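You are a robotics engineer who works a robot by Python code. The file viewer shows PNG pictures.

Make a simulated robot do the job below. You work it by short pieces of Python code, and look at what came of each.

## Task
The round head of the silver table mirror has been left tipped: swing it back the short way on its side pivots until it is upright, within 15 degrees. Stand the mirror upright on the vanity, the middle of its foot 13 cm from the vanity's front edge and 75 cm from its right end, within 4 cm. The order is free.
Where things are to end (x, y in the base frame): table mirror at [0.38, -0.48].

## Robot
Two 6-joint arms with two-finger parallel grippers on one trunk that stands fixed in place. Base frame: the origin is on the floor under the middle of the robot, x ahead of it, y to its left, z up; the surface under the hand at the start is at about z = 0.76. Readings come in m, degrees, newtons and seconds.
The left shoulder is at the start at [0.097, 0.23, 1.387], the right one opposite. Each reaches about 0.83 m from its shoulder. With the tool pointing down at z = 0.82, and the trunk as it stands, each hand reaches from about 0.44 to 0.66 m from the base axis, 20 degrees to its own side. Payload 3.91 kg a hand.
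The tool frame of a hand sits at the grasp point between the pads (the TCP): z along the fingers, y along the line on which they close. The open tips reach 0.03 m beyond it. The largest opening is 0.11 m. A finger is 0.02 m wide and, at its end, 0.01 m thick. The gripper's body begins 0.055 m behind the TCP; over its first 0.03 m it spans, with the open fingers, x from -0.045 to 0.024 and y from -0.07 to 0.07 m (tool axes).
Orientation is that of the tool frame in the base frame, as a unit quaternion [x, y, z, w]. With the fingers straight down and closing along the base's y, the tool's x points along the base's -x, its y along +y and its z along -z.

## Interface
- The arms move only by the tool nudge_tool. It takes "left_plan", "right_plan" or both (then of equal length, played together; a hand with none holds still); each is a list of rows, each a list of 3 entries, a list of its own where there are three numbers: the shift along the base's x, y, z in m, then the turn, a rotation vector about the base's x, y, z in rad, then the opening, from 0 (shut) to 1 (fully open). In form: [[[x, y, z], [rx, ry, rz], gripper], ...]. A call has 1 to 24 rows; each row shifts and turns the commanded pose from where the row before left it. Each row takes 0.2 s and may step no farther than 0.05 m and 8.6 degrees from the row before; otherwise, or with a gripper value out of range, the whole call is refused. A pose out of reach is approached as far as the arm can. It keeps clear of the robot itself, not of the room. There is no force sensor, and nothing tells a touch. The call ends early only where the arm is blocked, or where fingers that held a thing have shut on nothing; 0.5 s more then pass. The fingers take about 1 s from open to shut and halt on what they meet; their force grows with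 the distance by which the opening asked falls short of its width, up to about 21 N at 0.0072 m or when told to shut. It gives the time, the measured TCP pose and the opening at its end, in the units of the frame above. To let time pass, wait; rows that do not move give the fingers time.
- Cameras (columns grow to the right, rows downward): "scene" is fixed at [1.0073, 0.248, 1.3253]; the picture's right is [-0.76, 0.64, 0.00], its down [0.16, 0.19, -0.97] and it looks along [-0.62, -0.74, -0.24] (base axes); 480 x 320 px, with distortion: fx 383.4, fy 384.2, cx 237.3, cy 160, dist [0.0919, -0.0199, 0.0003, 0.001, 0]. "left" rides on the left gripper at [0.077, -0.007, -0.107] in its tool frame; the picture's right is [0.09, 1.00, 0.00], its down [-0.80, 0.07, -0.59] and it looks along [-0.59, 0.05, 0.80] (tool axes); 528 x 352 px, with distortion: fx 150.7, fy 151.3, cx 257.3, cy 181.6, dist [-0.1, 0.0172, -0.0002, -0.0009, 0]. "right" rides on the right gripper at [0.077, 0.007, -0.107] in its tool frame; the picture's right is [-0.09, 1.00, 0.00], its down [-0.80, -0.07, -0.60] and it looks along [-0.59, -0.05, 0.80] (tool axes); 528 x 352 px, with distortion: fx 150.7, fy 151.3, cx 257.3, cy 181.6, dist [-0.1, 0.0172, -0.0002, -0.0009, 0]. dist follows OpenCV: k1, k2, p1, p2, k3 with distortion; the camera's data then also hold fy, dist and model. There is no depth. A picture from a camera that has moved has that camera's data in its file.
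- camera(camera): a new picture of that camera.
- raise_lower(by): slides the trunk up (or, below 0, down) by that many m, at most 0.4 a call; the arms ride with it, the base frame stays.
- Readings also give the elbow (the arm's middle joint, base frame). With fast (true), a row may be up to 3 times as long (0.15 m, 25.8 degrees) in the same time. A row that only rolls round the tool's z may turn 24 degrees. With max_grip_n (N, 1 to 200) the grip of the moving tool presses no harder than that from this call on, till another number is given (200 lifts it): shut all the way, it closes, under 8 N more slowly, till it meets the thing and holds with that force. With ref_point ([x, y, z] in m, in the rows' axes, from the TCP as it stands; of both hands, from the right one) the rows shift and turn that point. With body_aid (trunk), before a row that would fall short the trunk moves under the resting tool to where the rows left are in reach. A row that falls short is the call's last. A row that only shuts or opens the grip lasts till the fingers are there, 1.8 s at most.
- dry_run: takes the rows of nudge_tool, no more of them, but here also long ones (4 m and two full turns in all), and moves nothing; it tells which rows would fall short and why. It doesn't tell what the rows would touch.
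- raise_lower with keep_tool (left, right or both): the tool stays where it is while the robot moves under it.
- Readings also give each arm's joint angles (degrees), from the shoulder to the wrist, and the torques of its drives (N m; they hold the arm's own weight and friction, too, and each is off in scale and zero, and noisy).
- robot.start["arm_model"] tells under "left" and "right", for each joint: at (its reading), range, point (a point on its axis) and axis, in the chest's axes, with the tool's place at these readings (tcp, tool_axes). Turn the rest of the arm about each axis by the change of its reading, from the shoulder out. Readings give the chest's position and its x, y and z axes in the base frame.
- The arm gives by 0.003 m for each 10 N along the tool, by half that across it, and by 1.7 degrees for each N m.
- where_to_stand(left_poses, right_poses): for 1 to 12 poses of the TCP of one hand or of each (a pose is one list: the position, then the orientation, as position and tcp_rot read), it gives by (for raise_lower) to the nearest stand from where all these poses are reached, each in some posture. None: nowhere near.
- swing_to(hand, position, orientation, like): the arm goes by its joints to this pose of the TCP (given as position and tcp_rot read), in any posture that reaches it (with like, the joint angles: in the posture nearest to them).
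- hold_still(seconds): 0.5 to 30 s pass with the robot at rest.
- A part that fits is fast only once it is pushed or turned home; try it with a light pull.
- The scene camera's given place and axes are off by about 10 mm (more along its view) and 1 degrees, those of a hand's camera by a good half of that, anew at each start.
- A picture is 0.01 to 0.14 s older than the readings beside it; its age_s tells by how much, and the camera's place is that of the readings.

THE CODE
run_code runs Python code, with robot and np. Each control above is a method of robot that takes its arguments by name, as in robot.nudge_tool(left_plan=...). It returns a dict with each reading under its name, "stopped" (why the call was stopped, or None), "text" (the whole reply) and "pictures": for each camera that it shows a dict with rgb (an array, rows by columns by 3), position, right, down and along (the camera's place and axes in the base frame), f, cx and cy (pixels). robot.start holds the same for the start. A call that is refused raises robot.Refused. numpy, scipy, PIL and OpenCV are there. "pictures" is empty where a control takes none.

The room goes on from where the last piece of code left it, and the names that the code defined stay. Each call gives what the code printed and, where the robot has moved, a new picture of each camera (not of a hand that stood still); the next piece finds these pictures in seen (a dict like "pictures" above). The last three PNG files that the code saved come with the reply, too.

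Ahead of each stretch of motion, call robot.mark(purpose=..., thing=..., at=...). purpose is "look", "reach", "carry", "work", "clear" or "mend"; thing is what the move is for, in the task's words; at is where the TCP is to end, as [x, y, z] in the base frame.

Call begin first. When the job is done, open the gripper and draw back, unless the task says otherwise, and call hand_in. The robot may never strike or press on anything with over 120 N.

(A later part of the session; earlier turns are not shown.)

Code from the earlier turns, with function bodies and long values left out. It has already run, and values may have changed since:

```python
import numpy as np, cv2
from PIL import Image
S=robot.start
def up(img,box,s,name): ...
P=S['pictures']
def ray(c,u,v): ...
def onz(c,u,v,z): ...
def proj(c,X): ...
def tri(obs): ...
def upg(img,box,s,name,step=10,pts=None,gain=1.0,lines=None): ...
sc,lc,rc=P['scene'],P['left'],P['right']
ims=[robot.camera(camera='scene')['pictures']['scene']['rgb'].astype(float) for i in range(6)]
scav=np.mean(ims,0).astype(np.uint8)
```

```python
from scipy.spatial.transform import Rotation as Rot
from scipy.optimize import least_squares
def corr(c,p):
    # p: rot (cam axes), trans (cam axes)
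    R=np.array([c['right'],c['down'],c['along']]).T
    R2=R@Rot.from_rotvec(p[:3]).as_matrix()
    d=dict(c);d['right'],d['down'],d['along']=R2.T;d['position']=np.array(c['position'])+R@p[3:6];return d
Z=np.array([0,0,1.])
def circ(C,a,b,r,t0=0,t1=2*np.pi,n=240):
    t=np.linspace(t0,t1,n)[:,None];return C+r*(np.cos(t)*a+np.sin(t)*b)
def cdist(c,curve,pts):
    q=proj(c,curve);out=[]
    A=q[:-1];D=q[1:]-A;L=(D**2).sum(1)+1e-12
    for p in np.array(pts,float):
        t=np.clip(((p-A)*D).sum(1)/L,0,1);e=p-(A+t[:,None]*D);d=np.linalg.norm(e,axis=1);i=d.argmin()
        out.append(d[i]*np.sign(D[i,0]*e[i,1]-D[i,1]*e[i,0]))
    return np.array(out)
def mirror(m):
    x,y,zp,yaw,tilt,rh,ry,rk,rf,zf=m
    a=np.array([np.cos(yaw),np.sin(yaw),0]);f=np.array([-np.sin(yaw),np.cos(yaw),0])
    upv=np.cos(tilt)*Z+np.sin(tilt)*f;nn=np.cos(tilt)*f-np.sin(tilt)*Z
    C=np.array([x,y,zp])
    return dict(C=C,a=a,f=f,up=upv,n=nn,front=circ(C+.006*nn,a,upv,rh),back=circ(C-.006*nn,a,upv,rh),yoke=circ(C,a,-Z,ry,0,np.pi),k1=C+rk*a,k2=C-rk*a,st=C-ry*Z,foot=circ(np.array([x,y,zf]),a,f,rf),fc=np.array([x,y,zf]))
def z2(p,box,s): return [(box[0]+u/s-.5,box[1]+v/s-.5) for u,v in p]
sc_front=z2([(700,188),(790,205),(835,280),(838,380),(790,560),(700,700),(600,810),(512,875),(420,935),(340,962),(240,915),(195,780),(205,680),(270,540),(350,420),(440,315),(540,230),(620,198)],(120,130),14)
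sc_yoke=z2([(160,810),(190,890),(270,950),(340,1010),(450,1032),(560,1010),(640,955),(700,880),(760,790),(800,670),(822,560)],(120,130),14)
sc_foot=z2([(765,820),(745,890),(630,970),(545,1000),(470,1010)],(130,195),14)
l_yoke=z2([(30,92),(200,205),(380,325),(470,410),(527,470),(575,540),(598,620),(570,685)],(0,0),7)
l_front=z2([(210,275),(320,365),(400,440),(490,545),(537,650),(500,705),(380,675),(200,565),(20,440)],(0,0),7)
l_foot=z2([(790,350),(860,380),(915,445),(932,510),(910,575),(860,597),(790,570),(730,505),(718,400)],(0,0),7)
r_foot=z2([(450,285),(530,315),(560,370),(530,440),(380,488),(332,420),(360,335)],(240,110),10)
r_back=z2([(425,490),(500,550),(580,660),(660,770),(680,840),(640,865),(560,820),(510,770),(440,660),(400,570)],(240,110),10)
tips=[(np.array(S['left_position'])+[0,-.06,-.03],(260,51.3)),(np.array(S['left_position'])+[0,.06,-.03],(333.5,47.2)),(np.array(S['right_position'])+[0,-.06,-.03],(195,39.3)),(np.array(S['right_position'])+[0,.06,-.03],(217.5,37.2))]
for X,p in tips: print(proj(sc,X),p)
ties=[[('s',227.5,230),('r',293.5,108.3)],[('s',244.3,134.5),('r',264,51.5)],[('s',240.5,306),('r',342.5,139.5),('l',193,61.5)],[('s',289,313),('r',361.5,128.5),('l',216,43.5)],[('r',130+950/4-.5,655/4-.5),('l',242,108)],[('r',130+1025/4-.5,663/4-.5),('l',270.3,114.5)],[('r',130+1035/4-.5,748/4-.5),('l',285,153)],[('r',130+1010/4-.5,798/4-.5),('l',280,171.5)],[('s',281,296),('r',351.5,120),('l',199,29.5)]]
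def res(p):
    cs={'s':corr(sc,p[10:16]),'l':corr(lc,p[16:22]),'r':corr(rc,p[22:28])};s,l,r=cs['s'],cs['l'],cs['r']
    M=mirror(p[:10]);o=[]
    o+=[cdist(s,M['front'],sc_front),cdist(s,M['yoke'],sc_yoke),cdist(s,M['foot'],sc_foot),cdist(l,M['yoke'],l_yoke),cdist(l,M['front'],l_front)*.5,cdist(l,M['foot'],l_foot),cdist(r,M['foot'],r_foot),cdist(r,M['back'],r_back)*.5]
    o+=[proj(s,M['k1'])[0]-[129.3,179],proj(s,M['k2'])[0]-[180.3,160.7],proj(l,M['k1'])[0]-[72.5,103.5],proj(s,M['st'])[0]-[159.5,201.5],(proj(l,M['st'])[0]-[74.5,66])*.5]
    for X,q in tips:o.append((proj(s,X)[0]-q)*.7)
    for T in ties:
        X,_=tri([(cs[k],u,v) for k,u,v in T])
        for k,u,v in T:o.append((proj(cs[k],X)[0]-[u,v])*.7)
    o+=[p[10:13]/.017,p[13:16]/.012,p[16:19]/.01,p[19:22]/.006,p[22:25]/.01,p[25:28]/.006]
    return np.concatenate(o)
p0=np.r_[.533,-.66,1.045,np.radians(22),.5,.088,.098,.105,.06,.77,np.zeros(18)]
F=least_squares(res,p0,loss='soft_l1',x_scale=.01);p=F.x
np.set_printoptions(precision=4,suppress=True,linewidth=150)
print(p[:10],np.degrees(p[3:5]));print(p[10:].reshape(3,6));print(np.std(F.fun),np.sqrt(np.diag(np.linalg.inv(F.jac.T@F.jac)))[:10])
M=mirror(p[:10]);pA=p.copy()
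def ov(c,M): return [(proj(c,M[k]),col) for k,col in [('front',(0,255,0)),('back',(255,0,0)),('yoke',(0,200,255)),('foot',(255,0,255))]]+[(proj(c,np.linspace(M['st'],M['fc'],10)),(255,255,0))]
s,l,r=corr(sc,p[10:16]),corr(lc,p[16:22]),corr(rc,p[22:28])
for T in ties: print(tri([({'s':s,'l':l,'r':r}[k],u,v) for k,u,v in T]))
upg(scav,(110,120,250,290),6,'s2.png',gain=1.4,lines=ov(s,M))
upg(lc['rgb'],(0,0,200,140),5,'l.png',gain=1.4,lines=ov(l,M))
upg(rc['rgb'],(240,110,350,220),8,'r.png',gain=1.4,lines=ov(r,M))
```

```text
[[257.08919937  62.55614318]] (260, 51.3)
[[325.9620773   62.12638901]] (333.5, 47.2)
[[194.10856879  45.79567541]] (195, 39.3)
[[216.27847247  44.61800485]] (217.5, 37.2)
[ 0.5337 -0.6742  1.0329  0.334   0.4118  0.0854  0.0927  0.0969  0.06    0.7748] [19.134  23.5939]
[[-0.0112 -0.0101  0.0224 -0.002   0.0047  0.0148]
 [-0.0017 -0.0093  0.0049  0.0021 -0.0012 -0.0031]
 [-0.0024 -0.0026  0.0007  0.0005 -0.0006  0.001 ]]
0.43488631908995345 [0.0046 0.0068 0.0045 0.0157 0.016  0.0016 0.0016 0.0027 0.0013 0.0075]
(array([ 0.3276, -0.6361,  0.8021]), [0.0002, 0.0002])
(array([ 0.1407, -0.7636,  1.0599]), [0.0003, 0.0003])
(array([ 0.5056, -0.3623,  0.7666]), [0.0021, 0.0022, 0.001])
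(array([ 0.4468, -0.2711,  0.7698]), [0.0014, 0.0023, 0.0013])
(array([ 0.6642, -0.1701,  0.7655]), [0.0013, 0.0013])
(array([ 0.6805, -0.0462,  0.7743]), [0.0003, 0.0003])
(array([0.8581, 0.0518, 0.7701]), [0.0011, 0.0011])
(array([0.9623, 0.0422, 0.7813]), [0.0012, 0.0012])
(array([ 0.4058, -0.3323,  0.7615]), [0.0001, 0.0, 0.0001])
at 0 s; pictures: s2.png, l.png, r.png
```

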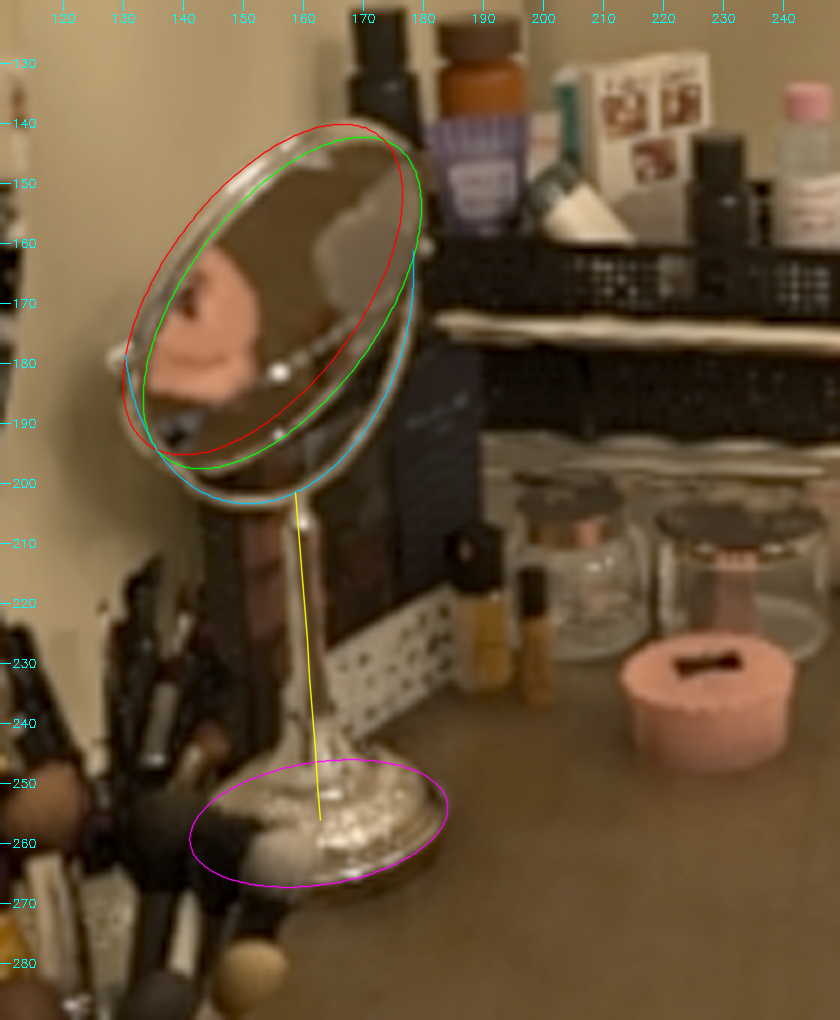

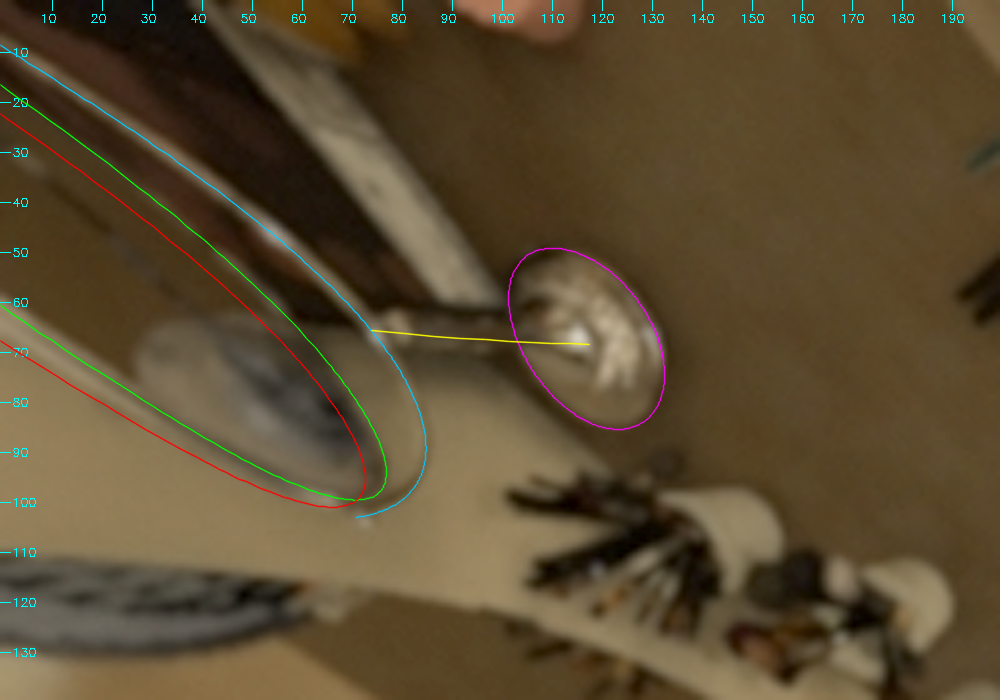

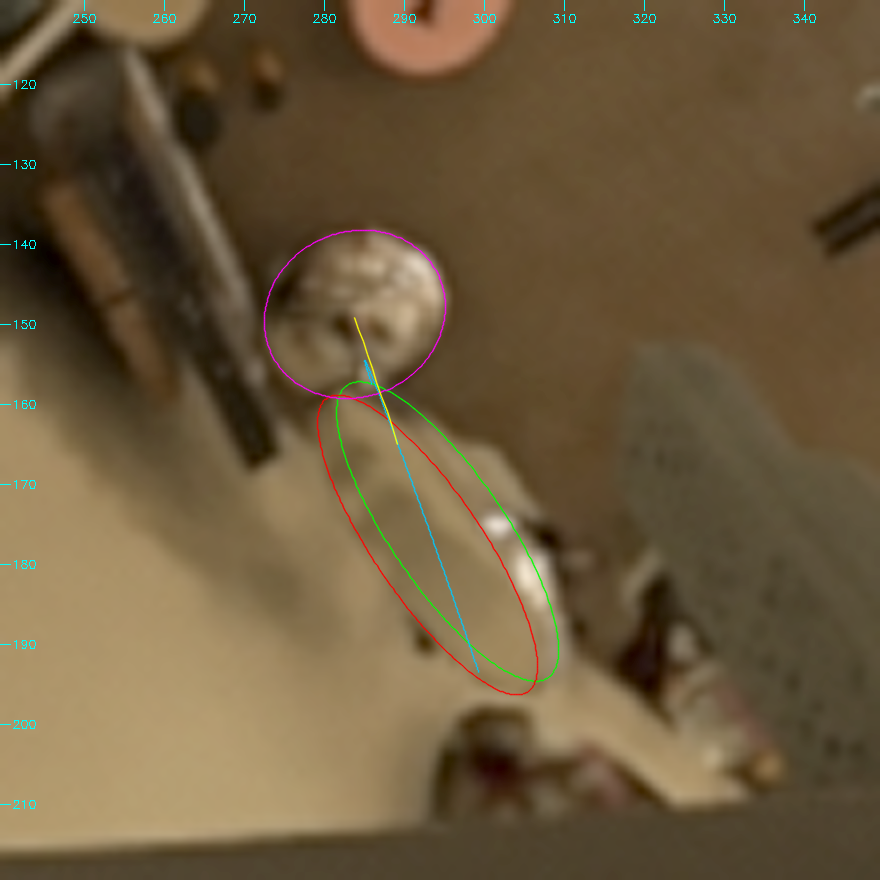

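```python
AM=S['arm_model'];CP=np.array(S['chest position']);CA=np.array(S['chest axes']).T
def fk(h,q,cp=None):
    m=AM[h];R=np.eye(3);t=np.zeros(3);pts=[];cp=CP if cp is None else cp
    for i in range(7):
        pt=np.array(m['point'][i]);pts.append(cp+CA@(R@pt+t))
        if i==2: continue
        ax=np.array(m['axis'][i]);ax/=np.linalg.norm(ax)
        Ri=Rot.from_rotvec(ax*np.radians(q[i]-m['at'][i])).as_matrix()
        t=R@(pt-Ri@pt)+t;R=R@Ri
    return cp+CA@(R@np.array(m['tcp'])+t),CA@R@np.array(m['tool_axes']).T,np.array(pts)
for h in ('left','right'): print(fk(h,S[h+'_joint angles'])[0],S[h+'_position'],fk(h,S[h+'_joint angles'])[2][3])
idx=[0,1,3,4,5,6]
def ik(h,X,R,q0,cp=None):
    rg=np.array(AM[h]['range'])[idx]
    def f(x):
        q=np.zeros(7);q[idx]=x;a,b,_=fk(h,q,cp)
        return np.r_[a-X,.2*Rot.from_matrix(b@R.T).as_rotvec()]
    r=least_squares(f,np.clip(np.array(q0,float)[idx],rg[:,0]+.01,rg[:,1]-.01),bounds=(rg[:,0],rg[:,1]),max_nfev=60)
    q=np.zeros(7);q[idx]=r.x;return q,np.linalg.norm(r.fun)
def ori(yaw,pitch,roll=0):
    # roll 0: camera below; 180: camera above
    y,pp=np.radians([yaw,pitch]);z=np.array([np.cos(pp)*np.cos(y),np.cos(pp)*np.sin(y),-np.sin(pp)])
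    yy=np.array([-np.sin(y),np.cos(y),0]);x=np.cross(yy,z)
    return np.array([x,yy,z]).T@Rot.from_rotvec([0,0,np.radians(roll)]).as_matrix()
def allik(h,X,R,cp=None,n=14):
    rg=np.array(AM[h]['range']);rs=np.random.RandomState(0);out=[]
    for i in range(n):
        q,e=ik(h,np.array(X),R,rs.uniform(rg[:,0],rg[:,1]) if i else S[h+'_joint angles'],cp)
        if e<1e-3 and not any(np.abs(q-o).max()<3 for o in out): out.append(q)
    return [o.round(0) for o in out]
for roll in (0,180):
  for yaw in (-50,-70):
    for X in ([.534,-.674,.89],[.38,-.48,.89]):
        print(roll,yaw,X,allik('right',X,ori(yaw,22,roll)))
for yaw,pitch in ((-71,20),(-85,20),(-95,25),(-85,40)):
    R=ori(yaw,pitch,0);print('left',yaw,pitch,allik('left',np.array([.38,-.475,1.11])-.03*R[:,2],R))
```

```text
[ 0.6137 -0.1025  1.3585] [0.62, -0.1079, 1.3551] [0.3963 0.0544 1.4358]
[ 0.2607 -0.7864  1.4127] [0.2667, -0.7904, 1.4071] [ 0.1145 -0.5481  1.5199]
0 -50 [0.534, -0.674, 0.89] [array([ 15.,  34.,   0.,  44., -52., -25.,  99.]), array([ 15.,  34.,   0.,  44., 128.,  25., -81.])]
0 -50 [0.38, -0.48, 0.89] [array([-18.,  15.,   0.,  95., -55., -46.,  85.]), array([-18.,  15.,   0.,  95., 125.,  46., -95.])]
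0 -70 [0.534, -0.674, 0.89] [array([ 24.,  30.,   0.,  33., -52., -43., 105.]), array([ 24.,  30.,   0.,  33., 128.,  43., -75.])]
0 -70 [0.38, -0.48, 0.89] [array([-10.,  11.,   0.,  91., -59., -66.,  90.]), array([-10.,  11.,   0.,  91., 121.,  66., -90.])]
180 -50 [0.534, -0.674, 0.89] [array([ 15.,  34.,   0.,  44., -52., -25., -81.]), array([ 15.,  34.,   0.,  44., 128.,  25.,  99.])]
180 -50 [0.38, -0.48, 0.89] [array([-18.,  15.,   0.,  95., -55., -46., -95.]), array([-18.,  15.,   0.,  95., 125.,  46.,  85.])]
180 -70 [0.534, -0.674, 0.89] [array([ 24.,  30.,   0.,  33., -52., -43., -75.]), array([ 24.,  30.,   0.,  34., 128.,  43., 105.])]
180 -70 [0.38, -0.48, 0.89] [array([-10.,  11.,   0.,  91., -59., -66., -90.]), array([-10.,  11.,   0.,  91., 121.,  66.,  90.])]
left -71 20 []
left -85 20 []
left -95 25 []
left -85 40 []
at 0 s; pictures: none, as the robot has not moved
```

```python
CP=np.array(S['chest position'])+[.006,-.0047,-.0045]
# closest approach of the left wrist to the head top for trunk heights
for dz in (0,-.1,-.2,-.3):
  for T in ([.38,-.475,1.115],[.40,-.465,1.11],[.43,-.455,1.10]):
    best=None
    for j1 in range(20,130,3):
        for j2 in (-22,-20,-17):
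            for j4 in range(4,90,4):
                w=fk('left',[j1,j2,0,j4,0,0,0],CP+[0,0,dz])[2][5];d=np.linalg.norm(w-T)
                if best is None or d<best[0]:best=(round(d,3),j1,j2,j4,w)
    print(dz,T,best)
```

```text
0 [0.38, -0.475, 1.115] (np.float64(0.431), 74, -22, 4, array([ 0.6043, -0.11  ,  1.1615]))
0 [0.4, -0.465, 1.11] (np.float64(0.413), 74, -22, 4, array([ 0.6043, -0.11  ,  1.1615]))
0 [0.43, -0.455, 1.1] (np.float64(0.391), 71, -22, 4, array([ 0.5969, -0.1034,  1.1354]))
-0.1 [0.38, -0.475, 1.115] (np.float64(0.416), 89, -22, 4, array([ 0.6197, -0.1443,  1.1957]))
-0.1 [0.4, -0.465, 1.11] (np.float64(0.398), 89, -22, 4, array([ 0.6197, -0.1443,  1.1957]))
-0.1 [0.43, -0.455, 1.1] (np.float64(0.376), 86, -22, 4, array([ 0.6195, -0.1374,  1.1686]))
-0.2 [0.38, -0.475, 1.115] (np.float64(0.385), 110, -22, 4, array([ 0.5803, -0.1915,  1.2804]))
-0.2 [0.4, -0.465, 1.11] (np.float64(0.368), 107, -22, 4, array([ 0.5902, -0.185 ,  1.2551]))
-0.2 [0.43, -0.455, 1.1] (np.float64(0.349), 104, -22, 4, array([ 0.5987, -0.1784,  1.2293]))
-0.3 [0.38, -0.475, 1.115] (np.float64(0.339), 122, -22, 4, array([ 0.5276, -0.2158,  1.2758]))
-0.3 [0.4, -0.465, 1.11] (np.float64(0.325), 119, -22, 4, array([ 0.5427, -0.21  ,  1.253 ]))
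-0.3 [0.43, -0.455, 1.1] (np.float64(0.309), 116, -22, 4, array([ 0.5566, -0.204 ,  1.2294]))
at 0 s; pictures: none, as the robot has not moved
```

```python
print('brown',tri([(s,189.7,123.5),(r,189,103.3)]),'black',tri([(s,173,121.5),(r,189,127.5)]))
print('rack',tri([(s,278,176),(r,308.5,49.5)]),tri([(s,183,173),(r,225,135)]))
print('small bottles',tri([(s,188.5,208),(r,264,124.5)]),tri([(s,199,214.5),(r,272.7,121)]))
print('basket top far',tri([(s,184,217.5),(r,255.5,116.5)]),'basket base near',onz(l,100,59,.762),'top near',tri([(l,87,59),(r,270,157)]))
print('wall',[ (lambda X:(X.round(3),round(X[0]-X[1],3)))(onz(l,u,v,.762)) for u,v in [(100,74),(122,94),(210,172),(230,187)]])
print('front',[ (lambda X:(X.round(3),round(X[0]-X[1],3)))(onz(c,u,v,.762)) for c,u,v in [(l,192,2),(l,245,70),(l,280,119),(r,327,74.5),(r,364.5,127),(s,294,280),(s,289,230)]])
print('right end',[ (lambda X:(X.round(3),round(X[0]+X[1],3)))(onz(r,u,v,.762)) for u,v in [(149,66),(170.7,0)]])
for z in (.88,.92,.96):print('palette corner',z,onz(r,273,167,z),onz(r,250,130,z),proj(s,onz(r,273,167,z)))
print('brush tips',tri([(s,136,213),(l,101,99)]),tri([(s,108,221),(l,106,116)]))
def handpts(X,R,op=.11):
    L=[]
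    for sy in (-1,1):
        for z in (.03,0,-.03,-.055):
            for x in (-.01,.01): L.append([x,sy*(op/2+.012),z]);L.append([x,sy*op/2,z])
    for y in np.linspace(-.07,.07,7):
        for x in (-.045,-.01,.024):
            for z in (-.055,-.085,-.12):L.append([x,y,z])
    for y in (-.025,.025):
        for x in (.06,.1):
            for z in (-.085,-.135):L.append([x,y,z])
    for y in (-.05,.05):
        for x in (-.05,.05):
            for z in (-.16,-.23):L.append([x,y,z])
    return X+np.array(L)@R.T
def mpts(M):
    return np.vstack([M['yoke'][::6]]+[circ(M['C'],M['a'],M['up'],rr,n=50) for rr in (.03,.06,.088)])
from scipy.spatial.distance import cdist
q0=np.array(S['right_joint angles'])
Rg=ori(-62,16);G=np.array([.534,-.674,.888])
for back in (.12,.16,.2):
    X=G-back*Rg[:,2];q1,e=ik('right',X,Rg,[0,25,0,70,125,45,-85]);print(back,X,q1.round(0),e)
    for t in np.linspace(0,1,11):
        a,b,pts=fk('right',q0+(q1-q0)*t);H=handpts(a,b)
        print('  ',round(t,1),a.round(3),'mirror',cdist(H,mpts(M)).min().round(3),'wall',((1.33-(H[:,0]-H[:,1])).min()*.707).round(3),'elbow',pts[3].round(2))
```

```text
brown (array([ 0.2326, -0.9681,  1.0872]), [0.0004, 0.0004]) black (array([ 0.2926, -0.9836,  1.0998]), [0.0005, 0.0005])
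rack (array([ 0.1274, -0.6188,  0.9367]), [0.0043, 0.0043]) (array([ 0.3472, -0.9048,  0.9443]), [0.0323, 0.0323])
small bottles (array([ 0.3773, -0.773 ,  0.8484]), [0.0018, 0.0018]) (array([ 0.367 , -0.7325,  0.8355]), [0.0004, 0.0004])
basket top far (array([ 0.3607, -0.8138,  0.7961]), [0.0117, 0.0117]) basket base near [ 0.5046 -0.7434  0.762 ] top near (array([ 0.5249, -0.7442,  0.8319]), [0.0186, 0.0186])
wall [(array([ 0.555, -0.77 ,  0.762]), np.float64(1.325)), (array([ 0.629, -0.703,  0.762]), np.float64(1.331)), (array([ 1.01 , -0.342,  0.762]), np.float64(1.352)), (array([ 1.108, -0.233,  0.762]), np.float64(1.341))]
front [(array([ 0.335, -0.348,  0.762]), np.float64(0.683)), (array([ 0.523, -0.164,  0.762]), np.float64(0.687)), (array([0.699, 0.001, 0.762]), np.float64(0.698)), (array([ 0.205, -0.487,  0.762]), np.float64(0.692)), (array([ 0.444, -0.252,  0.762]), np.float64(0.697)), (array([ 0.332, -0.357,  0.762]), np.float64(0.689)), (array([ 0.124, -0.566,  0.762]), np.float64(0.69))]
right end [(array([ 0.097, -1.237,  0.762]), np.float64(-1.14)), (array([-0.079, -1.068,  0.762]), np.float64(-1.147))]
palette corner 0.88 [ 0.5742 -0.742   0.88  ] [ 0.3846 -0.8327  0.88  ] [[135.9208 218.8333]]
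palette corner 0.92 [ 0.5499 -0.7446  0.92  ] [ 0.3723 -0.8297  0.92  ] [[142.2399 203.2166]]
palette corner 0.96 [ 0.5256 -0.7472  0.96  ] [ 0.36   -0.8266  0.96  ] [[148.437  187.8462]]
brush tips (array([ 0.6212, -0.6313,  0.9452]), [0.0005, 0.0005]) (array([ 0.6818, -0.6558,  0.9327]), [0.0022, 0.0022])
0.12 [ 0.4798 -0.5722  0.9211] [  1.  24.   0.  78. 127.  56. -89.] 2.4408920999791522e-11
   0.0 [ 0.267 -0.791  1.408] mirror 0.349 wall 0.111 elbow [ 0.12 -0.55  1.52]
   0.1 [ 0.297 -0.824  1.319] mirror 0.269 wall 0.075 elbow [ 0.11 -0.57  1.47]
   0.2 [ 0.333 -0.838  1.237] mirror 0.193 wall 0.045 elbow [ 0.09 -0.59  1.41]
   0.3 [ 0.373 -0.836  1.164] mirror 0.124 wall 0.017 elbow [ 0.09 -0.59  1.36]
   0.4 [ 0.412 -0.82   1.103] mirror 0.067 wall 0.001 elbow [ 0.08 -0.58  1.3 ]
   0.5 [ 0.446 -0.794  1.055] mirror 0.026 wall -0.002 elbow [ 0.08 -0.57  1.24]
   0.6 [ 0.473 -0.761  1.017] mirror 0.007 wall 0.008 elbow [ 0.08 -0.55  1.19]
   0.7 [ 0.49  -0.723  0.988] mirror 0.007 wall 0.031 elbow [ 0.09 -0.51  1.14]
   0.8 [ 0.497 -0.68   0.963] mirror 0.012 wall 0.069 elbow [ 0.09 -0.48  1.1 ]
   0.9 [ 0.493 -0.63   0.941] mirror 0.015 wall 0.109 elbow [ 0.1  -0.43  1.07]
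   1.0 [ 0.48  -0.572  0.921] mirror 0.083 wall 0.147 elbow [ 0.11 -0.38  1.04]
0.16 [ 0.4618 -0.5382  0.9321] [ -2.  20.   0.  86. 125.  60. -92.] 1.3085228968055571e-08
   0.0 [ 0.267 -0.791  1.408] mirror 0.349 wall 0.111 elbow [ 0.12 -0.55  1.52]
   0.1 [ 0.298 -0.823  1.313] mirror 0.264 wall 0.075 elbow [ 0.11 -0.57  1.46]
   0.2 [ 0.335 -0.832  1.225] mirror 0.183 wall 0.047 elbow [ 0.09 -0.59  1.41]
   0.3 [ 0.376 -0.824  1.148] mirror 0.107 wall 0.022 elbow [ 0.08 -0.59  1.35]
   0.4 [ 0.415 -0.8    1.085] mirror 0.041 wall 0.011 elbow [ 0.08 -0.58  1.29]
   0.5 [ 0.45  -0.767  1.038] mirror 0.003 wall 0.013 elbow [ 0.07 -0.57  1.23]
   0.6 [ 0.475 -0.729  1.004] mirror 0.009 wall 0.028 elbow [ 0.07 -0.54  1.18]
   0.7 [ 0.49  -0.687  0.98 ] mirror 0.011 wall 0.056 elbow [ 0.07 -0.51  1.13]
   0.8 [ 0.492 -0.642  0.962] mirror 0.006 wall 0.098 elbow [ 0.08 -0.46  1.09]
   0.9 [ 0.482 -0.594  0.946] mirror 0.042 wall 0.144 elbow [ 0.08 -0.41  1.06]
   1.0 [ 0.462 -0.538  0.932] mirror 0.116 wall 0.184 elbow [ 0.09 -0.36  1.03]
0.2 [ 0.4437 -0.5043  0.9431] [ -6.  16.   0.  94. 123.  62. -96.] 9.370381006510838e-13
   0.0 [ 0.267 -0.791  1.408] mirror 0.349 wall 0.111 elbow [ 0.12 -0.55  1.52]
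   0.1 [ 0.298 -0.821  1.306] mirror 0.259 wall 0.075 elbow [ 0.11 -0.58  1.46]
   0.2 [ 0.335 -0.827  1.211] mirror 0.173 wall 0.05 elbow [ 0.09 -0.59  1.4 ]
   0.3 [ 0.376 -0.812  1.129] mirror 0.093 wall 0.03 elbow [ 0.08 -0.59  1.34]
   0.4 [ 0.415 -0.781  1.065] mirror 0.018 wall 0.023 elbow [ 0.07 -0.58  1.28]
   0.5 [ 0.45  -0.74   1.018] mirror 0.005 wall 0.031 elbow [ 0.06 -0.56  1.22]
   0.6 [ 0.474 -0.695  0.989] mirror 0.01 wall 0.05 elbow [ 0.06 -0.53  1.17]
   0.7 [ 0.487 -0.649  0.971] mirror 0.004 wall 0.083 elbow [ 0.06 -0.49  1.12]
   0.8 [ 0.485 -0.604  0.96 ] mirror 0.021 wall 0.128 elbow [ 0.06 -0.45  1.08]
   0.9 [ 0.47  -0.557  0.951] mirror 0.078 wall 0.18 elbow [ 0.06 -0.39  1.05]
   1.0 [ 0.444 -0.504  0.943] mirror 0.152 wall 0.22 elbow [ 0.07 -0.34  1.03]
at 0 s; pictures: none, as the robot has not moved
```

```python
from scipy.spatial.transform import Slerp
def boxpts(a,b,z0,z1,n=8): return np.array([np.r_[np.array(a)+(np.array(b)-a)*t,z] for t in np.linspace(0,1,n) for z in np.linspace(z0,z1,6)])
OB=np.vstack([boxpts([.127,-.619],[.38,-.88],.76,1.0,14),boxpts([.127,-.619],[0,-.75],.76,.95),boxpts([.14,-.764],[.29,-.98],.95,1.1),boxpts([.55,-.745],[.37,-.82],.76,.94),boxpts([.62,-.63],[.68,-.55],.8,.95),boxpts([.68,-.48],[.72,-.40],.8,.95),boxpts([.30,-.61],[.36,-.62],.76,.805)])
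def clear(a,b,pts,op=.11,MM=None):
    H=handpts(a,b,op);arm=np.linspace(pts[3],pts[5],8)
    return dict(mir=cdist(H,mpts(MM or M)).min().round(3),wall=((1.33-(H[:,0]-H[:,1])).min()*.707).round(3),ob=cdist(H,OB).min().round(3),arm=(cdist(arm,OB).min()-.06).round(3),zmin=H[:,2].min().round(3))
Xp=G-.15*Rg[:,2];q1,e=ik('right',Xp,Rg,[0,25,0,70,125,45,-85]);print(Xp,q1)
for qw in ([-12,60,0,95,120,-40,-80],[-8,55,0,100,120,-25,-80],[-5,65,0,95,120,-35,-75]):
    qw=np.array(qw,float);print(qw)
    for t in np.linspace(0,2,13):
        q=q0+(qw-q0)*t if t<=1 else qw+(q1-qw)*(t-1)
        a,b,pts=fk('right',q);print('  ',round(t,1),a.round(3),b[:,2].round(2),{k:float(v) for k,v in clear(a,b,pts).items()})
```

```text
[ 0.4663 -0.5467  0.9293] [ -1.6257  21.0955   0.      84.2293 125.7663  58.8415 -91.4973]
[-12.  60.   0.  95. 120. -40. -80.]
   0.0 [ 0.267 -0.791  1.408] [ 0. -0. -1.] {'mir': 0.349, 'wall': 0.111, 'ob': 0.282, 'arm': 0.402, 'zmin': 1.378}
   0.2 [ 0.298 -0.79   1.301] [ 0.07  0.07 -1.  ] {'mir': 0.256, 'wall': 0.088, 'ob': 0.186, 'arm': 0.328, 'zmin': 1.267}
   0.3 [ 0.333 -0.759  1.201] [ 0.17  0.16 -0.97] {'mir': 0.167, 'wall': 0.087, 'ob': 0.158, 'arm': 0.249, 'zmin': 1.164}
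   0.5 [ 0.37  -0.701  1.12 ] [ 0.3   0.27 -0.92] {'mir': 0.065, 'wall': 0.105, 'ob': 0.114, 'arm': 0.183, 'zmin': 1.083}
   0.7 [ 0.408 -0.622  1.065] [ 0.43  0.39 -0.81] {'mir': 0.015, 'wall': 0.14, 'ob': 0.101, 'arm': 0.145, 'zmin': 1.032}
   0.8 [ 0.441 -0.532  1.041] [ 0.57  0.5  -0.65] {'mir': 0.05, 'wall': 0.184, 'ob': 0.13, 'arm': 0.144, 'zmin': 1.012}
   1.0 [ 0.468 -0.443  1.05 ] [ 0.69  0.58 -0.43] {'mir': 0.105, 'wall': 0.226, 'ob': 0.171, 'arm': 0.126, 'zmin': 0.995}
   1.2 [ 0.508 -0.466  1.05 ] [ 0.89  0.37 -0.28] {'mir': 0.1, 'wall': 0.178, 'ob': 0.147, 'arm': 0.109, 'zmin': 0.975}
   1.3 [ 0.532 -0.497  1.044] [ 0.98  0.1  -0.16] {'mir': 0.08, 'wall': 0.142, 'ob': 0.121, 'arm': 0.101, 'zmin': 0.956}
   1.5 [ 0.537 -0.527  1.028] [ 0.98 -0.2  -0.1 ] {'mir': 0.057, 'wall': 0.125, 'ob': 0.102, 'arm': 0.108, 'zmin': 0.935}
   1.7 [ 0.526 -0.55   1.002] [ 0.87 -0.48 -0.1 ] {'mir': 0.062, 'wall': 0.131, 'ob': 0.104, 'arm': 0.128, 'zmin': 0.911}
   1.8 [ 0.502 -0.558  0.968] [ 0.69 -0.7  -0.17] {'mir': 0.066, 'wall': 0.159, 'ob': 0.1, 'arm': 0.157, 'zmin': 0.883}
   2.0 [ 0.466 -0.547  0.929] [ 0.45 -0.85 -0.28] {'mir': 0.108, 'wall': 0.174, 'ob': 0.117, 'arm': 0.192, 'zmin': 0.857}
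[ -8.  55.   0. 100. 120. -25. -80.]
   0.0 [ 0.267 -0.791  1.408] [ 0. -0. -1.] {'mir': 0.349, 'wall': 0.111, 'ob': 0.282, 'arm': 0.402, 'zmin': 1.378}
   0.2 [ 0.306 -0.793  1.294] [ 0.11  0.05 -0.99] {'mir': 0.246, 'wall': 0.083, 'ob': 0.184, 'arm': 0.323, 'zmin': 1.261}
   0.3 [ 0.353 -0.757  1.192] [ 0.25  0.14 -0.96] {'mir': 0.143, 'wall': 0.078, 'ob': 0.154, 'arm': 0.24, 'zmin': 1.158}
   0.5 [ 0.404 -0.69   1.114] [ 0.42  0.25 -0.87] {'mir': 0.047, 'wall': 0.096, 'ob': 0.133, 'arm': 0.177, 'zmin': 1.083}
   0.7 [ 0.453 -0.602  1.072] [ 0.59  0.37 -0.72] {'mir': 0.003, 'wall': 0.123, 'ob': 0.128, 'arm': 0.148, 'zmin': 1.038}
   0.8 [ 0.493 -0.507  1.068] [ 0.74  0.45 -0.49] {'mir': 0.052, 'wall': 0.161, 'ob': 0.147, 'arm': 0.147, 'zmin': 1.02}
   1.0 [ 0.518 -0.42   1.101] [ 0.85  0.48 -0.21] {'mir': 0.119, 'wall': 0.204, 'ob': 0.181, 'arm': 0.124, 'zmin': 1.018}
   1.2 [ 0.542 -0.454  1.094] [ 0.96  0.25 -0.09] {'mir': 0.106, 'wall': 0.163, 'ob': 0.171, 'arm': 0.114, 'zmin': 0.999}
   1.3 [ 0.552 -0.49   1.077] [ 1.   -0.02 -0.03] {'mir': 0.074, 'wall': 0.135, 'ob': 0.144, 'arm': 0.112, 'zmin': 0.978}
   1.5 [ 0.548 -0.522  1.051] [ 0.96 -0.29 -0.02] {'mir': 0.052, 'wall': 0.125, 'ob': 0.116, 'arm': 0.121, 'zmin': 0.952}
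   1.7 [ 0.531 -0.545  1.015] [ 0.84 -0.53 -0.07] {'mir': 0.059, 'wall': 0.135, 'ob': 0.106, 'arm': 0.139, 'zmin': 0.921}
   1.8 [ 0.503 -0.554  0.973] [ 0.67 -0.72 -0.16] {'mir': 0.072, 'wall': 0.159, 'ob': 0.1, 'arm': 0.163, 'zmin': 0.887}
   2.0 [ 0.466 -0.547  0.929] [ 0.45 -0.85 -0.28] {'mir': 0.108, 'wall': 0.174, 'ob': 0.117, 'arm': 0.192, 'zmin': 0.857}
[ -5.  65.   0.  95. 120. -35. -75.]
   0.0 [ 0.267 -0.791  1.408] [ 0. -0. -1.] {'mir': 0.349, 'wall': 0.111, 'ob': 0.282, 'arm': 0.402, 'zmin': 1.378}
   0.2 [ 0.305 -0.791  1.313] [ 0.1   0.04 -0.99] {'mir': 0.258, 'wall': 0.084, 'ob': 0.201, 'arm': 0.337, 'zmin': 1.28}
   0.3 [ 0.352 -0.763  1.226] [ 0.23  0.11 -0.97] {'mir': 0.166, 'wall': 0.075, 'ob': 0.182, 'arm': 0.27, 'zmin': 1.193}
   0.5 [ 0.402 -0.708  1.158] [ 0.38  0.21 -0.9 ] {'mir': 0.088, 'wall': 0.084, 'ob': 0.149, 'arm': 0.213, 'zmin': 1.126}
   0.7 [ 0.45  -0.633  1.115] [ 0.53  0.33 -0.78] {'mir': 0.013, 'wall': 0.103, 'ob': 0.151, 'arm': 0.179, 'zmin': 1.082}
   0.8 [ 0.492 -0.547  1.103] [ 0.67  0.44 -0.6 ] {'mir': 0.025, 'wall': 0.134, 'ob': 0.159, 'arm': 0.168, 'zmin': 1.068}
   1.0 [ 0.522 -0.46   1.122] [ 0.77  0.52 -0.37] {'mir': 0.085, 'wall': 0.174, 'ob': 0.193, 'arm': 0.159, 'zmin': 1.057}
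   1.2 [ 0.551 -0.483  1.114] [ 0.93  0.32 -0.19] {'mir': 0.067, 'wall': 0.136, 'ob': 0.178, 'arm': 0.13, 'zmin': 1.03}
   1.3 [ 0.564 -0.512  1.098] [ 1.    0.06 -0.07] {'mir': 0.051, 'wall': 0.109, 'ob': 0.154, 'arm': 0.112, 'zmin': 1.001}
   1.5 [ 0.561 -0.54   1.069] [ 0.97 -0.22 -0.02] {'mir': 0.022, 'wall': 0.101, 'ob': 0.123, 'arm': 0.111, 'zmin': 0.97}
   1.7 [ 0.542 -0.559  1.029] [ 0.87 -0.49 -0.05] {'mir': 0.034, 'wall': 0.115, 'ob': 0.105, 'arm': 0.126, 'zmin': 0.934}
   1.8 [ 0.509 -0.563  0.98 ] [ 0.69 -0.71 -0.15] {'mir': 0.062, 'wall': 0.15, 'ob': 0.092, 'arm': 0.155, 'zmin': 0.893}
   2.0 [ 0.466 -0.547  0.929] [ 0.45 -0.85 -0.28] {'mir': 0.108, 'wall': 0.174, 'ob': 0.117, 'arm': 0.192, 'zmin': 0.857}
at 0 s; pictures: none, as the robot has not moved
```

```python
def bez(Ps,t):
    Ps=[np.array(p,float) for p in Ps]
    while len(Ps)>1: Ps=[a+(b-a)*t for a,b in zip(Ps[:-1],Ps[1:])]
    return Ps[0]
def bezu(Ps,ss):
    T=np.linspace(0,1,400);C=np.array([bez(Ps,t) for t in T]);L=np.r_[0,np.cumsum(np.linalg.norm(np.diff(C,axis=0),axis=1))]
    return [bez(Ps,np.interp(s_*L[-1],L,T)) for s_ in ss]
def ease(n,k=.5):
    t=np.arange(1,n+1)/n;return (1-k)*t+k*(3*t**2-2*t**3)
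def rows(X0,R0,poses,ops):
    out=[];X,R=np.array(X0,float),R0
    for (a,b),o in zip(poses,ops):
        out.append([[float(v) for v in a-X],[float(v) for v in Rot.from_matrix(b@R.T).as_rotvec()],float(o)]);X,R=a,b
    return out
def sim(poses,q,ops=None,MM=None):
    for i,(a,b) in enumerate(poses):
        q,e=ik('right',a,b,q);pts=fk('right',q)[2]
        print(i,a.round(3),q.round(0),round(e,4),{k:float(v) for k,v in clear(a,b,pts,.11*(ops[i] if ops is not None else 1),MM).items()})
    return q
X0=np.array(S['right_position']);R0=Rot.from_quat(S['right_tcp_rot']).as_matrix()
ss=ease(22,.4)
Xs=bezu([X0,[.30,-.55,1.25],Xp-.2*Rg[:,2]+[0,0,.03],Xp],ss)
sl=Slerp([0,1],Rot.from_matrix([R0,Rg]));poses=[(a,sl(min(1,t*1.04)).as_matrix()) for a,t in zip(Xs,ss)]
ops=np.interp(ss,[0,.3,.8,1],[1,1,.55,.55])
sim(poses,q0,ops)
plan=rows(X0,R0,poses,ops);print(max(np.linalg.norm(r_[0]) for r_ in plan),np.degrees(max(np.linalg.norm(r_[1]) for r_ in plan)))
print(robot.dry_run(right_plan=plan)['text'])
```

```text
0 [ 0.269 -0.774  1.396] [  16.  107.    0.   41.   90. -113.  -45.] 0.0101 {'mir': 0.333, 'wall': 0.124, 'ob': 0.273, 'arm': 0.36, 'zmin': 1.365}
1 [ 0.272 -0.755  1.383] [  14.  107.    0.   44.   94. -113.  -40.] 0.0287 {'mir': 0.316, 'wall': 0.139, 'ob': 0.264, 'arm': 0.359, 'zmin': 1.35}
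2 [ 0.275 -0.735  1.368] [  11.  107.    0.   47.   97. -111.  -34.] 0.0485 {'mir': 0.298, 'wall': 0.155, 'ob': 0.254, 'arm': 0.358, 'zmin': 1.333}
3 [ 0.279 -0.713  1.352] [   8.  107.    0.   52.  100. -109.  -27.] 0.0688 {'mir': 0.279, 'wall': 0.173, 'ob': 0.245, 'arm': 0.356, 'zmin': 1.315}
4 [ 0.284 -0.689  1.333] [   5.  107.    0.   60.  102. -105.  -18.] 0.088 {'mir': 0.26, 'wall': 0.192, 'ob': 0.236, 'arm': 0.354, 'zmin': 1.294}
5 [ 0.29  -0.665  1.313] [   3.  107.    0.   71.  101. -101.   -5.] 0.1043 {'mir': 0.243, 'wall': 0.212, 'ob': 0.228, 'arm': 0.353, 'zmin': 1.273}
6 [ 0.296 -0.641  1.291] [  0. 107.   0.  85.  95. -96.  13.] 0.1147 {'mir': 0.226, 'wall': 0.228, 'ob': 0.222, 'arm': 0.352, 'zmin': 1.25}
7 [ 0.302 -0.616  1.267] [ -3. 107.   0. 104.  85. -90.  37.] 0.1153 {'mir': 0.211, 'wall': 0.244, 'ob': 0.22, 'arm': 0.35, 'zmin': 1.226}
8 [ 0.31  -0.592  1.242] [-10. 107.   0. 121.  69. -86.  62.] 0.104 {'mir': 0.198, 'wall': 0.258, 'ob': 0.221, 'arm': 0.346, 'zmin': 1.201}
9 [ 0.318 -0.568  1.216] [-19. 107.   0. 132.  52. -82.  82.] 0.0823 {'mir': 0.189, 'wall': 0.272, 'ob': 0.227, 'arm': 0.339, 'zmin': 1.175}
10 [ 0.328 -0.546  1.188] [-28. 107.   0. 137.  38. -79.  96.] 0.0542 {'mir': 0.182, 'wall': 0.283, 'ob': 0.218, 'arm': 0.331, 'zmin': 1.149}
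11 [ 0.338 -0.526  1.16 ] [-35. 107.   0. 139.  26. -75. 106.] 0.0226 {'mir': 0.173, 'wall': 0.293, 'ob': 0.214, 'arm': 0.316, 'zmin': 1.122}
12 [ 0.349 -0.509  1.13 ] [-26.  83.   0. 140.  19. -84.  87.] 0.0 {'mir': 0.169, 'wall': 0.3, 'ob': 0.215, 'arm': 0.242, 'zmin': 1.094}
13 [ 0.362 -0.494  1.1  ] [-17.  56.   0. 138.   2. -93.  67.] 0.0 {'mir': 0.169, 'wall': 0.304, 'ob': 0.22, 'arm': 0.161, 'zmin': 1.066}
14 [ 0.375 -0.484  1.07 ] [-15.  39.   0. 133. -13. -89.  57.] 0.0 {'mir': 0.171, 'wall': 0.301, 'ob': 0.225, 'arm': 0.157, 'zmin': 1.032}
15 [ 0.39  -0.479  1.04 ] [-14.  28.   0. 126. -25. -82.  55.] 0.0 {'mir': 0.174, 'wall': 0.291, 'ob': 0.229, 'arm': 0.184, 'zmin': 0.994}
16 [ 0.405 -0.48   1.012] [-13.  22.   0. 119. -34. -74.  58.] 0.0 {'mir': 0.177, 'wall': 0.278, 'ob': 0.213, 'arm': 0.204, 'zmin': 0.959}
17 [ 0.42  -0.487  0.987] [-11.  19.   0. 111. -41. -69.  65.] 0.0 {'mir': 0.172, 'wall': 0.26, 'ob': 0.19, 'arm': 0.212, 'zmin': 0.928}
18 [ 0.434 -0.5    0.966] [ -8.  18.   0. 103. -47. -65.  72.] 0.0 {'mir': 0.158, 'wall': 0.24, 'ob': 0.17, 'arm': 0.212, 'zmin': 0.901}
19 [ 0.447 -0.515  0.95 ] [ -6.  19.   0.  95. -52. -62.  80.] 0.0 {'mir': 0.141, 'wall': 0.219, 'ob': 0.155, 'arm': 0.208, 'zmin': 0.881}
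20 [ 0.458 -0.531  0.938] [ -3.  20.   0.  89. -55. -61.  86.] 0.0 {'mir': 0.124, 'wall': 0.199, 'ob': 0.143, 'arm': 0.202, 'zmin': 0.865}
21 [ 0.466 -0.547  0.929] [ -2.  21.   0.  84. -54. -59.  88.] 0.0 {'mir': 0.108, 'wall': 0.182, 'ob': 0.127, 'arm': 0.192, 'zmin': 0.857}
0.03649879351037842 5.301309819878864
right hand would fall short: row 1, 2, 3, 4, 5, 6, 7, 8, 9, 10, 11, 12, 13, 14, 15, 16, 17, 18 (row 1: the arm is stretched; short by 0.015 m and 2.0 degrees; another posture of the arm reaches the last pose; with body_aid the robot looks for a place from which the rows are in reach)
at 0 s; pictures: scene
```

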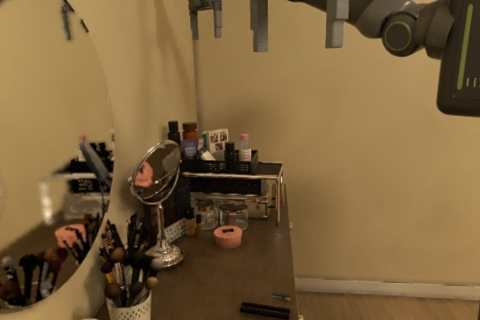

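```python
MP=mpts(M)
def swingclear(qa,qb,n=25,MPx=None):
    A=fk('right',qa)[0];B=fk('right',qb)[0];o=[]
    for t in np.linspace(0,1,n):
        a,b,pts=fk('right',qa+(qb-qa)*t);H=handpts(a,b);arm=np.linspace(pts[3],pts[5],8)
        u=np.clip((a-A)@(B-A)/((B-A)@(B-A)),0,1)
        o.append([cdist(H,MP if MPx is None else MPx).min(),(1.33-(H[:,0]-H[:,1])).min()*.707,cdist(H,OB).min(),cdist(arm,OB).min()-.06,-np.linalg.norm(a-A-u*(B-A)),a[2]-min(A[2],B[2]),H[:,2].min()])
    return np.min(o,0)
for X,yaw,pit in [([.40,-.42,.96],-62,16),([.36,-.42,.98],-62,25),([.36,-.45,1.0],-50,30),([.33,-.45,.98],-62,30),([.38,-.40,1.0],-45,25),([.40,-.40,1.02],-35,20),([.35,-.40,.95],-50,30),([.40,-.38,.95],-40,25),([.32,-.42,.93],-55,35),([.42,-.38,1.05],-40,15)]:
    q,e=ik('right',np.array(X),ori(yaw,pit),[-10,15,0,100,125,55,-90])
    print(X,yaw,pit,q.round(0),round(e,4),swingclear(q0,q).round(3),fk('right',q)[2][[3,5]].round(2).tolist())
```

```text
[0.4, -0.42, 0.96] -62 16 [ -13.    1.    0.  106.  111.   61. -103.] 0.0 [ 0.014  0.061  0.01   0.04  -0.221 -0.035  0.847] [[0.02, -0.24, 1.02], [0.31, -0.26, 1.01]]
[0.36, -0.42, 0.98] -62 25 [ -18.    2.    0.  119.  126.   68. -115.] 0.0 [ 0.004  0.064  0.028  0.055 -0.212 -0.023  0.879] [[-0.01, -0.25, 1.02], [0.28, -0.27, 1.06]]
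[0.36, -0.45, 1.0] -50 30 [ -22.   19.    0.  126.  149.   69. -120.] 0.0 [ 0.008  0.054  0.058  0.082 -0.185  0.     0.929] [[-0.03, -0.35, 1.05], [0.25, -0.32, 1.09]]
[0.33, -0.45, 0.98] -62 30 [ -22.   12.    0.  123.  138.   73. -113.] 0.0 [ 0.002  0.056  0.035  0.067 -0.2    0.     0.904] [[-0.04, -0.31, 1.04], [0.25, -0.3, 1.07]]
[0.38, -0.4, 1.0] -45 25 [ -21.    5.    0.  125.  138.   57. -128.] 0.0 [ 0.006  0.072  0.034  0.062 -0.202 -0.032  0.893] [[-0.03, -0.27, 1.03], [0.26, -0.28, 1.08]]
[0.4, -0.4, 1.02] -35 20 [ -22.   11.    0.  125.  144.   49. -130.] 0.0 [ 0.005  0.074  0.043  0.07  -0.194 -0.037  0.908] [[-0.03, -0.3, 1.04], [0.25, -0.3, 1.08]]
[0.35, -0.4, 0.95] -50 30 [ -25.    3.    0.  119.  136.   56. -121.] 0.0 [ 0.016  0.074  0.015  0.039 -0.201 -0.018  0.861] [[-0.05, -0.25, 1.04], [0.24, -0.27, 1.04]]
[0.4, -0.38, 0.95] -40 25 [ -21.    2.    0.  114.  135.   46. -125.] 0.0 [ 0.014  0.076  0.013  0.038 -0.202 -0.026  0.852] [[-0.02, -0.25, 1.03], [0.27, -0.27, 1.03]]
[0.32, -0.42, 0.93] -55 35 [ -27.    7.    0.  119.  141.   62. -117.] 0.0 [ 0.016  0.071  0.009  0.039 -0.196 -0.001  0.862] [[-0.06, -0.28, 1.04], [0.23, -0.29, 1.04]]
[0.42, -0.38, 1.05] -40 15 [ -17.    2.    0.  126.  133.   50. -132.] 0.0 [ 0.005  0.075  0.037  0.069 -0.219 -0.075  0.902] [[-0.0, -0.25, 1.02], [0.28, -0.26, 1.1]]
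at 0 s; pictures: none, as the robot has not moved
```

```python
from scipy.optimize import minimize
import time
AX={h:[np.array(a)/max(np.linalg.norm(a),1e-9) for a in AM[h]['axis']] for h in AM}
KK={h:[np.array([[0,-a[2],a[1]],[a[2],0,-a[0]],[-a[1],a[0],0]]) for a in AX[h]] for h in AM}
def fk(h,q,cp=None):
    m=AM[h];R=np.eye(3);t=np.zeros(3);pts=[];cp=CP if cp is None else cp
    for i in range(7):
        pt=np.array(m['point'][i]);pts.append(R@pt+t)
        if i==2: continue
        an=np.radians(q[i]-m['at'][i]);K=KK[h][i];Ri=np.eye(3)+np.sin(an)*K+(1-np.cos(an))*K@K
        t=R@(pt-Ri@pt)+t;R=R@Ri
    return cp+CA@(R@np.array(m['tcp'])+t),CA@R@np.array(m['tool_axes']).T,cp+np.array(pts)@CA.T
def ang(A,B): return np.arccos(np.clip((np.trace(A@B.T)-1)/2,-1,1))
def pathcost(qs,MPx,mm=.08,n=10):
    L=A=pen=0;prev=None
    for qa,qb in zip(qs[:-1],qs[1:]):
        for t in np.linspace(0,1,n):
            a,b,pts=fk('right',qa+(qb-qa)*t);H=handpts(a,b)
            pen+=max(0,mm-cdist(H,MPx).min())**2+max(0,.07-(1.33-(H[:,0]-H[:,1])).min()*.707)**2+max(0,.09-cdist(H,OB).min())**2+max(0,.15-cdist(np.linspace(pts[3],pts[5],5),OB).min())**2
            if prev: L+=np.linalg.norm(a-prev[0]);A+=ang(b,prev[1])
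            prev=(a,b)
    J=sum(np.linalg.norm(np.radians(qb-qa)) for qa,qb in zip(qs[:-1],qs[1:]))
    return L,A,J,pen
q1b=q1+[0,0,0,0,-180,-2*q1[5],180]
rg=np.array(AM['right']['range'])[idx]+[6,-6];best={}
for nm,qe,inits in (('a',q1,[[-10,80,110,140,-60,-80],[-25,70,120,170,20,-100]]),('b',q1b,[[0,80,110,60,-100,0],[0,60,110,10,-90,40]])):
  for x0 in inits:
    def f(x):
        q=np.zeros(7);q[idx]=x*50;L,A,J,pen=pathcost([q0,q,qe],MP);return L+.12*A+.03*J+300*pen
    t0=time.time();o=minimize(f,np.array(x0)/50,method='SLSQP',bounds=rg/50,options=dict(maxiter=30,eps=1e-3))
    q=np.zeros(7);q[idx]=o.x*50;a,b,_=fk('right',q);best[nm,tuple(x0)]=q
    print(nm,q.round(0),a.round(3),b[:,2].round(2),np.round(pathcost([q0,q,qe],MP),3),swingclear(q0,q).round(3),swingclear(q,qe).round(3),round(time.time()-t0))
```

```text
a [-41.  64.   0. 111. 147. -10. -21.] [ 0.342 -0.45   1.012] [ 0.81  0.33 -0.48] [0.84  3.191 4.611 0.   ] [ 0.073  0.084  0.081  0.089 -0.132 -0.006  0.935] [ 0.077  0.173  0.097  0.087 -0.052  0.     0.857] 1
a [  7.  45.   0. 138. 158.  28. -83.] [ 0.494 -0.306  1.381] [0.86 0.16 0.49] [1.344 4.12  4.662 0.   ] [ 0.064  0.06   0.202  0.119 -0.239 -0.179  1.143] [ 0.067  0.157  0.105  0.12  -0.095 -0.     0.857] 1
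b [ -6.  71.   0. 103.  71. -88.  31.] [ 0.368 -0.536  1.041] [-0.01  0.01 -1.  ] [0.715 2.171 4.91  0.   ] [ 0.087  0.092  0.085  0.186 -0.086  0.     1.01 ] [ 0.077  0.154  0.107  0.111 -0.068  0.     0.857] 1
b [  -6.   68.    0.  119.   36. -109.   56.] [ 0.347 -0.567  1.093] [-0.02 -0.57 -0.82] [0.695 2.686 5.118 0.   ] [ 0.11   0.091  0.089  0.183 -0.099 -0.001  1.029] [ 0.076  0.149  0.106  0.117 -0.058  0.     0.857] 1
at 0 s; pictures: none, as the robot has not moved
```

```python
qw=best['b',(0,80,110,60,-100,0)];a,b,_=fk('right',qw);print(b.round(2))
Xw=np.array([.365,-.52,1.05]);Rw=ori(-22,78)
qw,e=ik('right',Xw,Rw,qw);c1=swingclear(q0,qw);print(qw.round(0),e,c1)
ss=ease(14,.4)
Xs=bezu([Xw,[.385,-.485,1.0],Xp-.06*Rg[:,2],Xp],ss)
sl=Slerp([0,1],Rot.from_matrix([Rw,Rg]));poses=[(a,sl(t).as_matrix()) for a,t in zip(Xs,ss)]
sim(poses,qw)
assert e<1e-4 and c1[:4].min()>.07
robot.mark(purpose='reach',thing='table mirror',at=[float(v) for v in G])
o=robot.swing_to(hand='right',position=Xw.tolist(),orientation=Rot.from_matrix(Rw).as_quat().tolist(),like=qw.tolist())
print(o['text'])
```

```text
[[-0.93  0.36 -0.01]
 [ 0.36  0.93  0.01]
 [ 0.01  0.01 -1.  ]]
[-17.  79.   0. 114.  65. -70.  44.] 1.0737256897990532e-11 [ 0.0986  0.095   0.094   0.2116 -0.0995  0.      1.0176]
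0 [ 0.368 -0.515  1.043] [-17.  76.   0. 116.  59. -72.  48.] 0.0 {'mir': 0.13, 'wall': 0.263, 'ob': 0.182, 'arm': 0.206, 'zmin': 1.01}
1 [ 0.372 -0.511  1.035] [-16.  71.   0. 118.  51. -74.  51.] 0.0 {'mir': 0.136, 'wall': 0.27, 'ob': 0.187, 'arm': 0.191, 'zmin': 1.001}
2 [ 0.378 -0.506  1.025] [-15.  65.   0. 119.  42. -77.  53.] 0.0 {'mir': 0.142, 'wall': 0.276, 'ob': 0.193, 'arm': 0.17, 'zmin': 0.989}
3 [ 0.385 -0.503  1.014] [-14.  58.   0. 119.  32. -79.  54.] 0.0 {'mir': 0.148, 'wall': 0.275, 'ob': 0.19, 'arm': 0.15, 'zmin': 0.978}
4 [ 0.393 -0.5    1.002] [-13.  51.   0. 119.  21. -80.  53.] 0.0 {'mir': 0.154, 'wall': 0.273, 'ob': 0.182, 'arm': 0.136, 'zmin': 0.966}
5 [ 0.402 -0.5    0.99 ] [-12.  44.   0. 117.  11. -80.  53.] 0.0 {'mir': 0.152, 'wall': 0.269, 'ob': 0.173, 'arm': 0.134, 'zmin': 0.954}
6 [ 0.412 -0.501  0.979] [-11.  38.   0. 115.   0. -77.  54.] 0.0 {'mir': 0.15, 'wall': 0.264, 'ob': 0.163, 'arm': 0.141, 'zmin': 0.943}
7 [ 0.422 -0.504  0.968] [-10.  33.   0. 111. -10. -73.  56.] 0.0 {'mir': 0.145, 'wall': 0.256, 'ob': 0.154, 'arm': 0.153, 'zmin': 0.934}
8 [ 0.432 -0.509  0.958] [ -9.  29.   0. 107. -19. -69.  59.] 0.0 {'mir': 0.14, 'wall': 0.241, 'ob': 0.146, 'arm': 0.166, 'zmin': 0.925}
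9 [ 0.441 -0.516  0.949] [ -8.  26.   0. 102. -28. -65.  64.] 0.0 {'mir': 0.133, 'wall': 0.225, 'ob': 0.139, 'arm': 0.176, 'zmin': 0.906}
10 [ 0.449 -0.523  0.942] [ -6.  24.   0.  97. -36. -62.  70.] 0.0 {'mir': 0.127, 'wall': 0.21, 'ob': 0.133, 'arm': 0.183, 'zmin': 0.889}
11 [ 0.457 -0.531  0.936] [ -5.  22.   0.  92. -43. -60.  77.] 0.0 {'mir': 0.12, 'wall': 0.196, 'ob': 0.128, 'arm': 0.188, 'zmin': 0.875}
12 [ 0.462 -0.539  0.932] [ -3.  22.   0.  88. -49. -59.  83.] 0.0 {'mir': 0.114, 'wall': 0.184, 'ob': 0.125, 'arm': 0.191, 'zmin': 0.865}
13 [ 0.466 -0.547  0.929] [ -2.  21.   0.  84. -54. -59.  88.] 0.0 {'mir': 0.108, 'wall': 0.174, 'ob': 0.117, 'arm': 0.192, 'zmin': 0.857}
clock: 3.7
left_position: [0.62, -0.1075, 1.3549]
left_tcp_rot: [-0.001, 1.0, 0.002, -0.003]
left_opening: 0.1101
left_joint angles: [103.5, -12.5, 0.0, 22.2, 21.1, -116.2, 37.3]
left_joint torques: [19.14, 9.25, -0.52, 4.0, 0.26, 0.16, -0.06]
left_elbow: [0.3944, 0.0543, 1.4366]
right_position: [0.3653, -0.5201, 1.0502]
right_tcp_rot: [0.189, 0.977, -0.018, 0.1]
right_opening: 0.1098
right_joint angles: [-16.9, 78.8, 0.0, 113.7, 65.4, -70.3, 43.5]
right_joint torques: [4.06, 12.87, 0.77, 2.6, -0.4, -0.02, 0.11]
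right_elbow: [0.0496, -0.5805, 1.2978]
trunk travel left (down, up): [-0.861, 0.079]
chest position: [0.0056, -0.0038, 1.3658]
chest axes: [[1.0, 0.0, -0.0036], [0.0, 1.0, 0.0031], [0.0036, -0.0031, 1.0]]
at 4 s; pictures: scene, right
```

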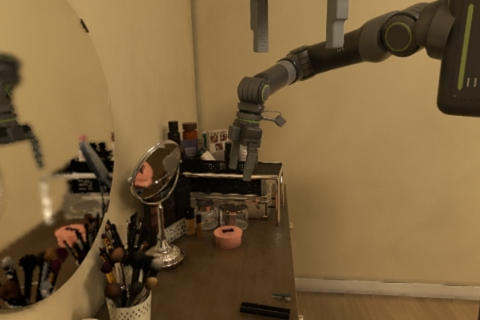

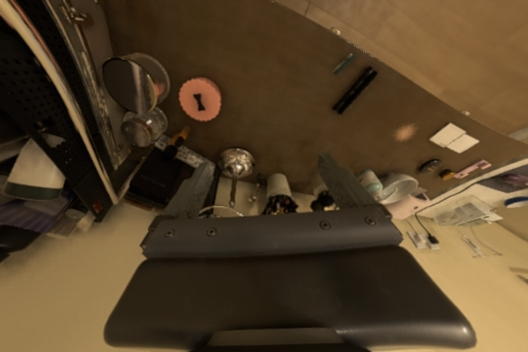

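```python
V1=dict(seen);o1=o
r1=corr(V1['right'],pA[22:28])
upg(r1['rgb'],(190,130,310,230),10,'r.png',gain=1.4,lines=ov(r1,M),step=5)
Rn=Rot.from_quat(o['right_tcp_rot']).as_matrix();Xn=np.array(o['right_position'])
upg(V1['scene']['rgb'],(210,60,320,200),8,'s.png',gain=1.5,pts=proj(s,handpts(Xn,Rn)))
```

```text
at 4 s; pictures: r.png, s.png
```

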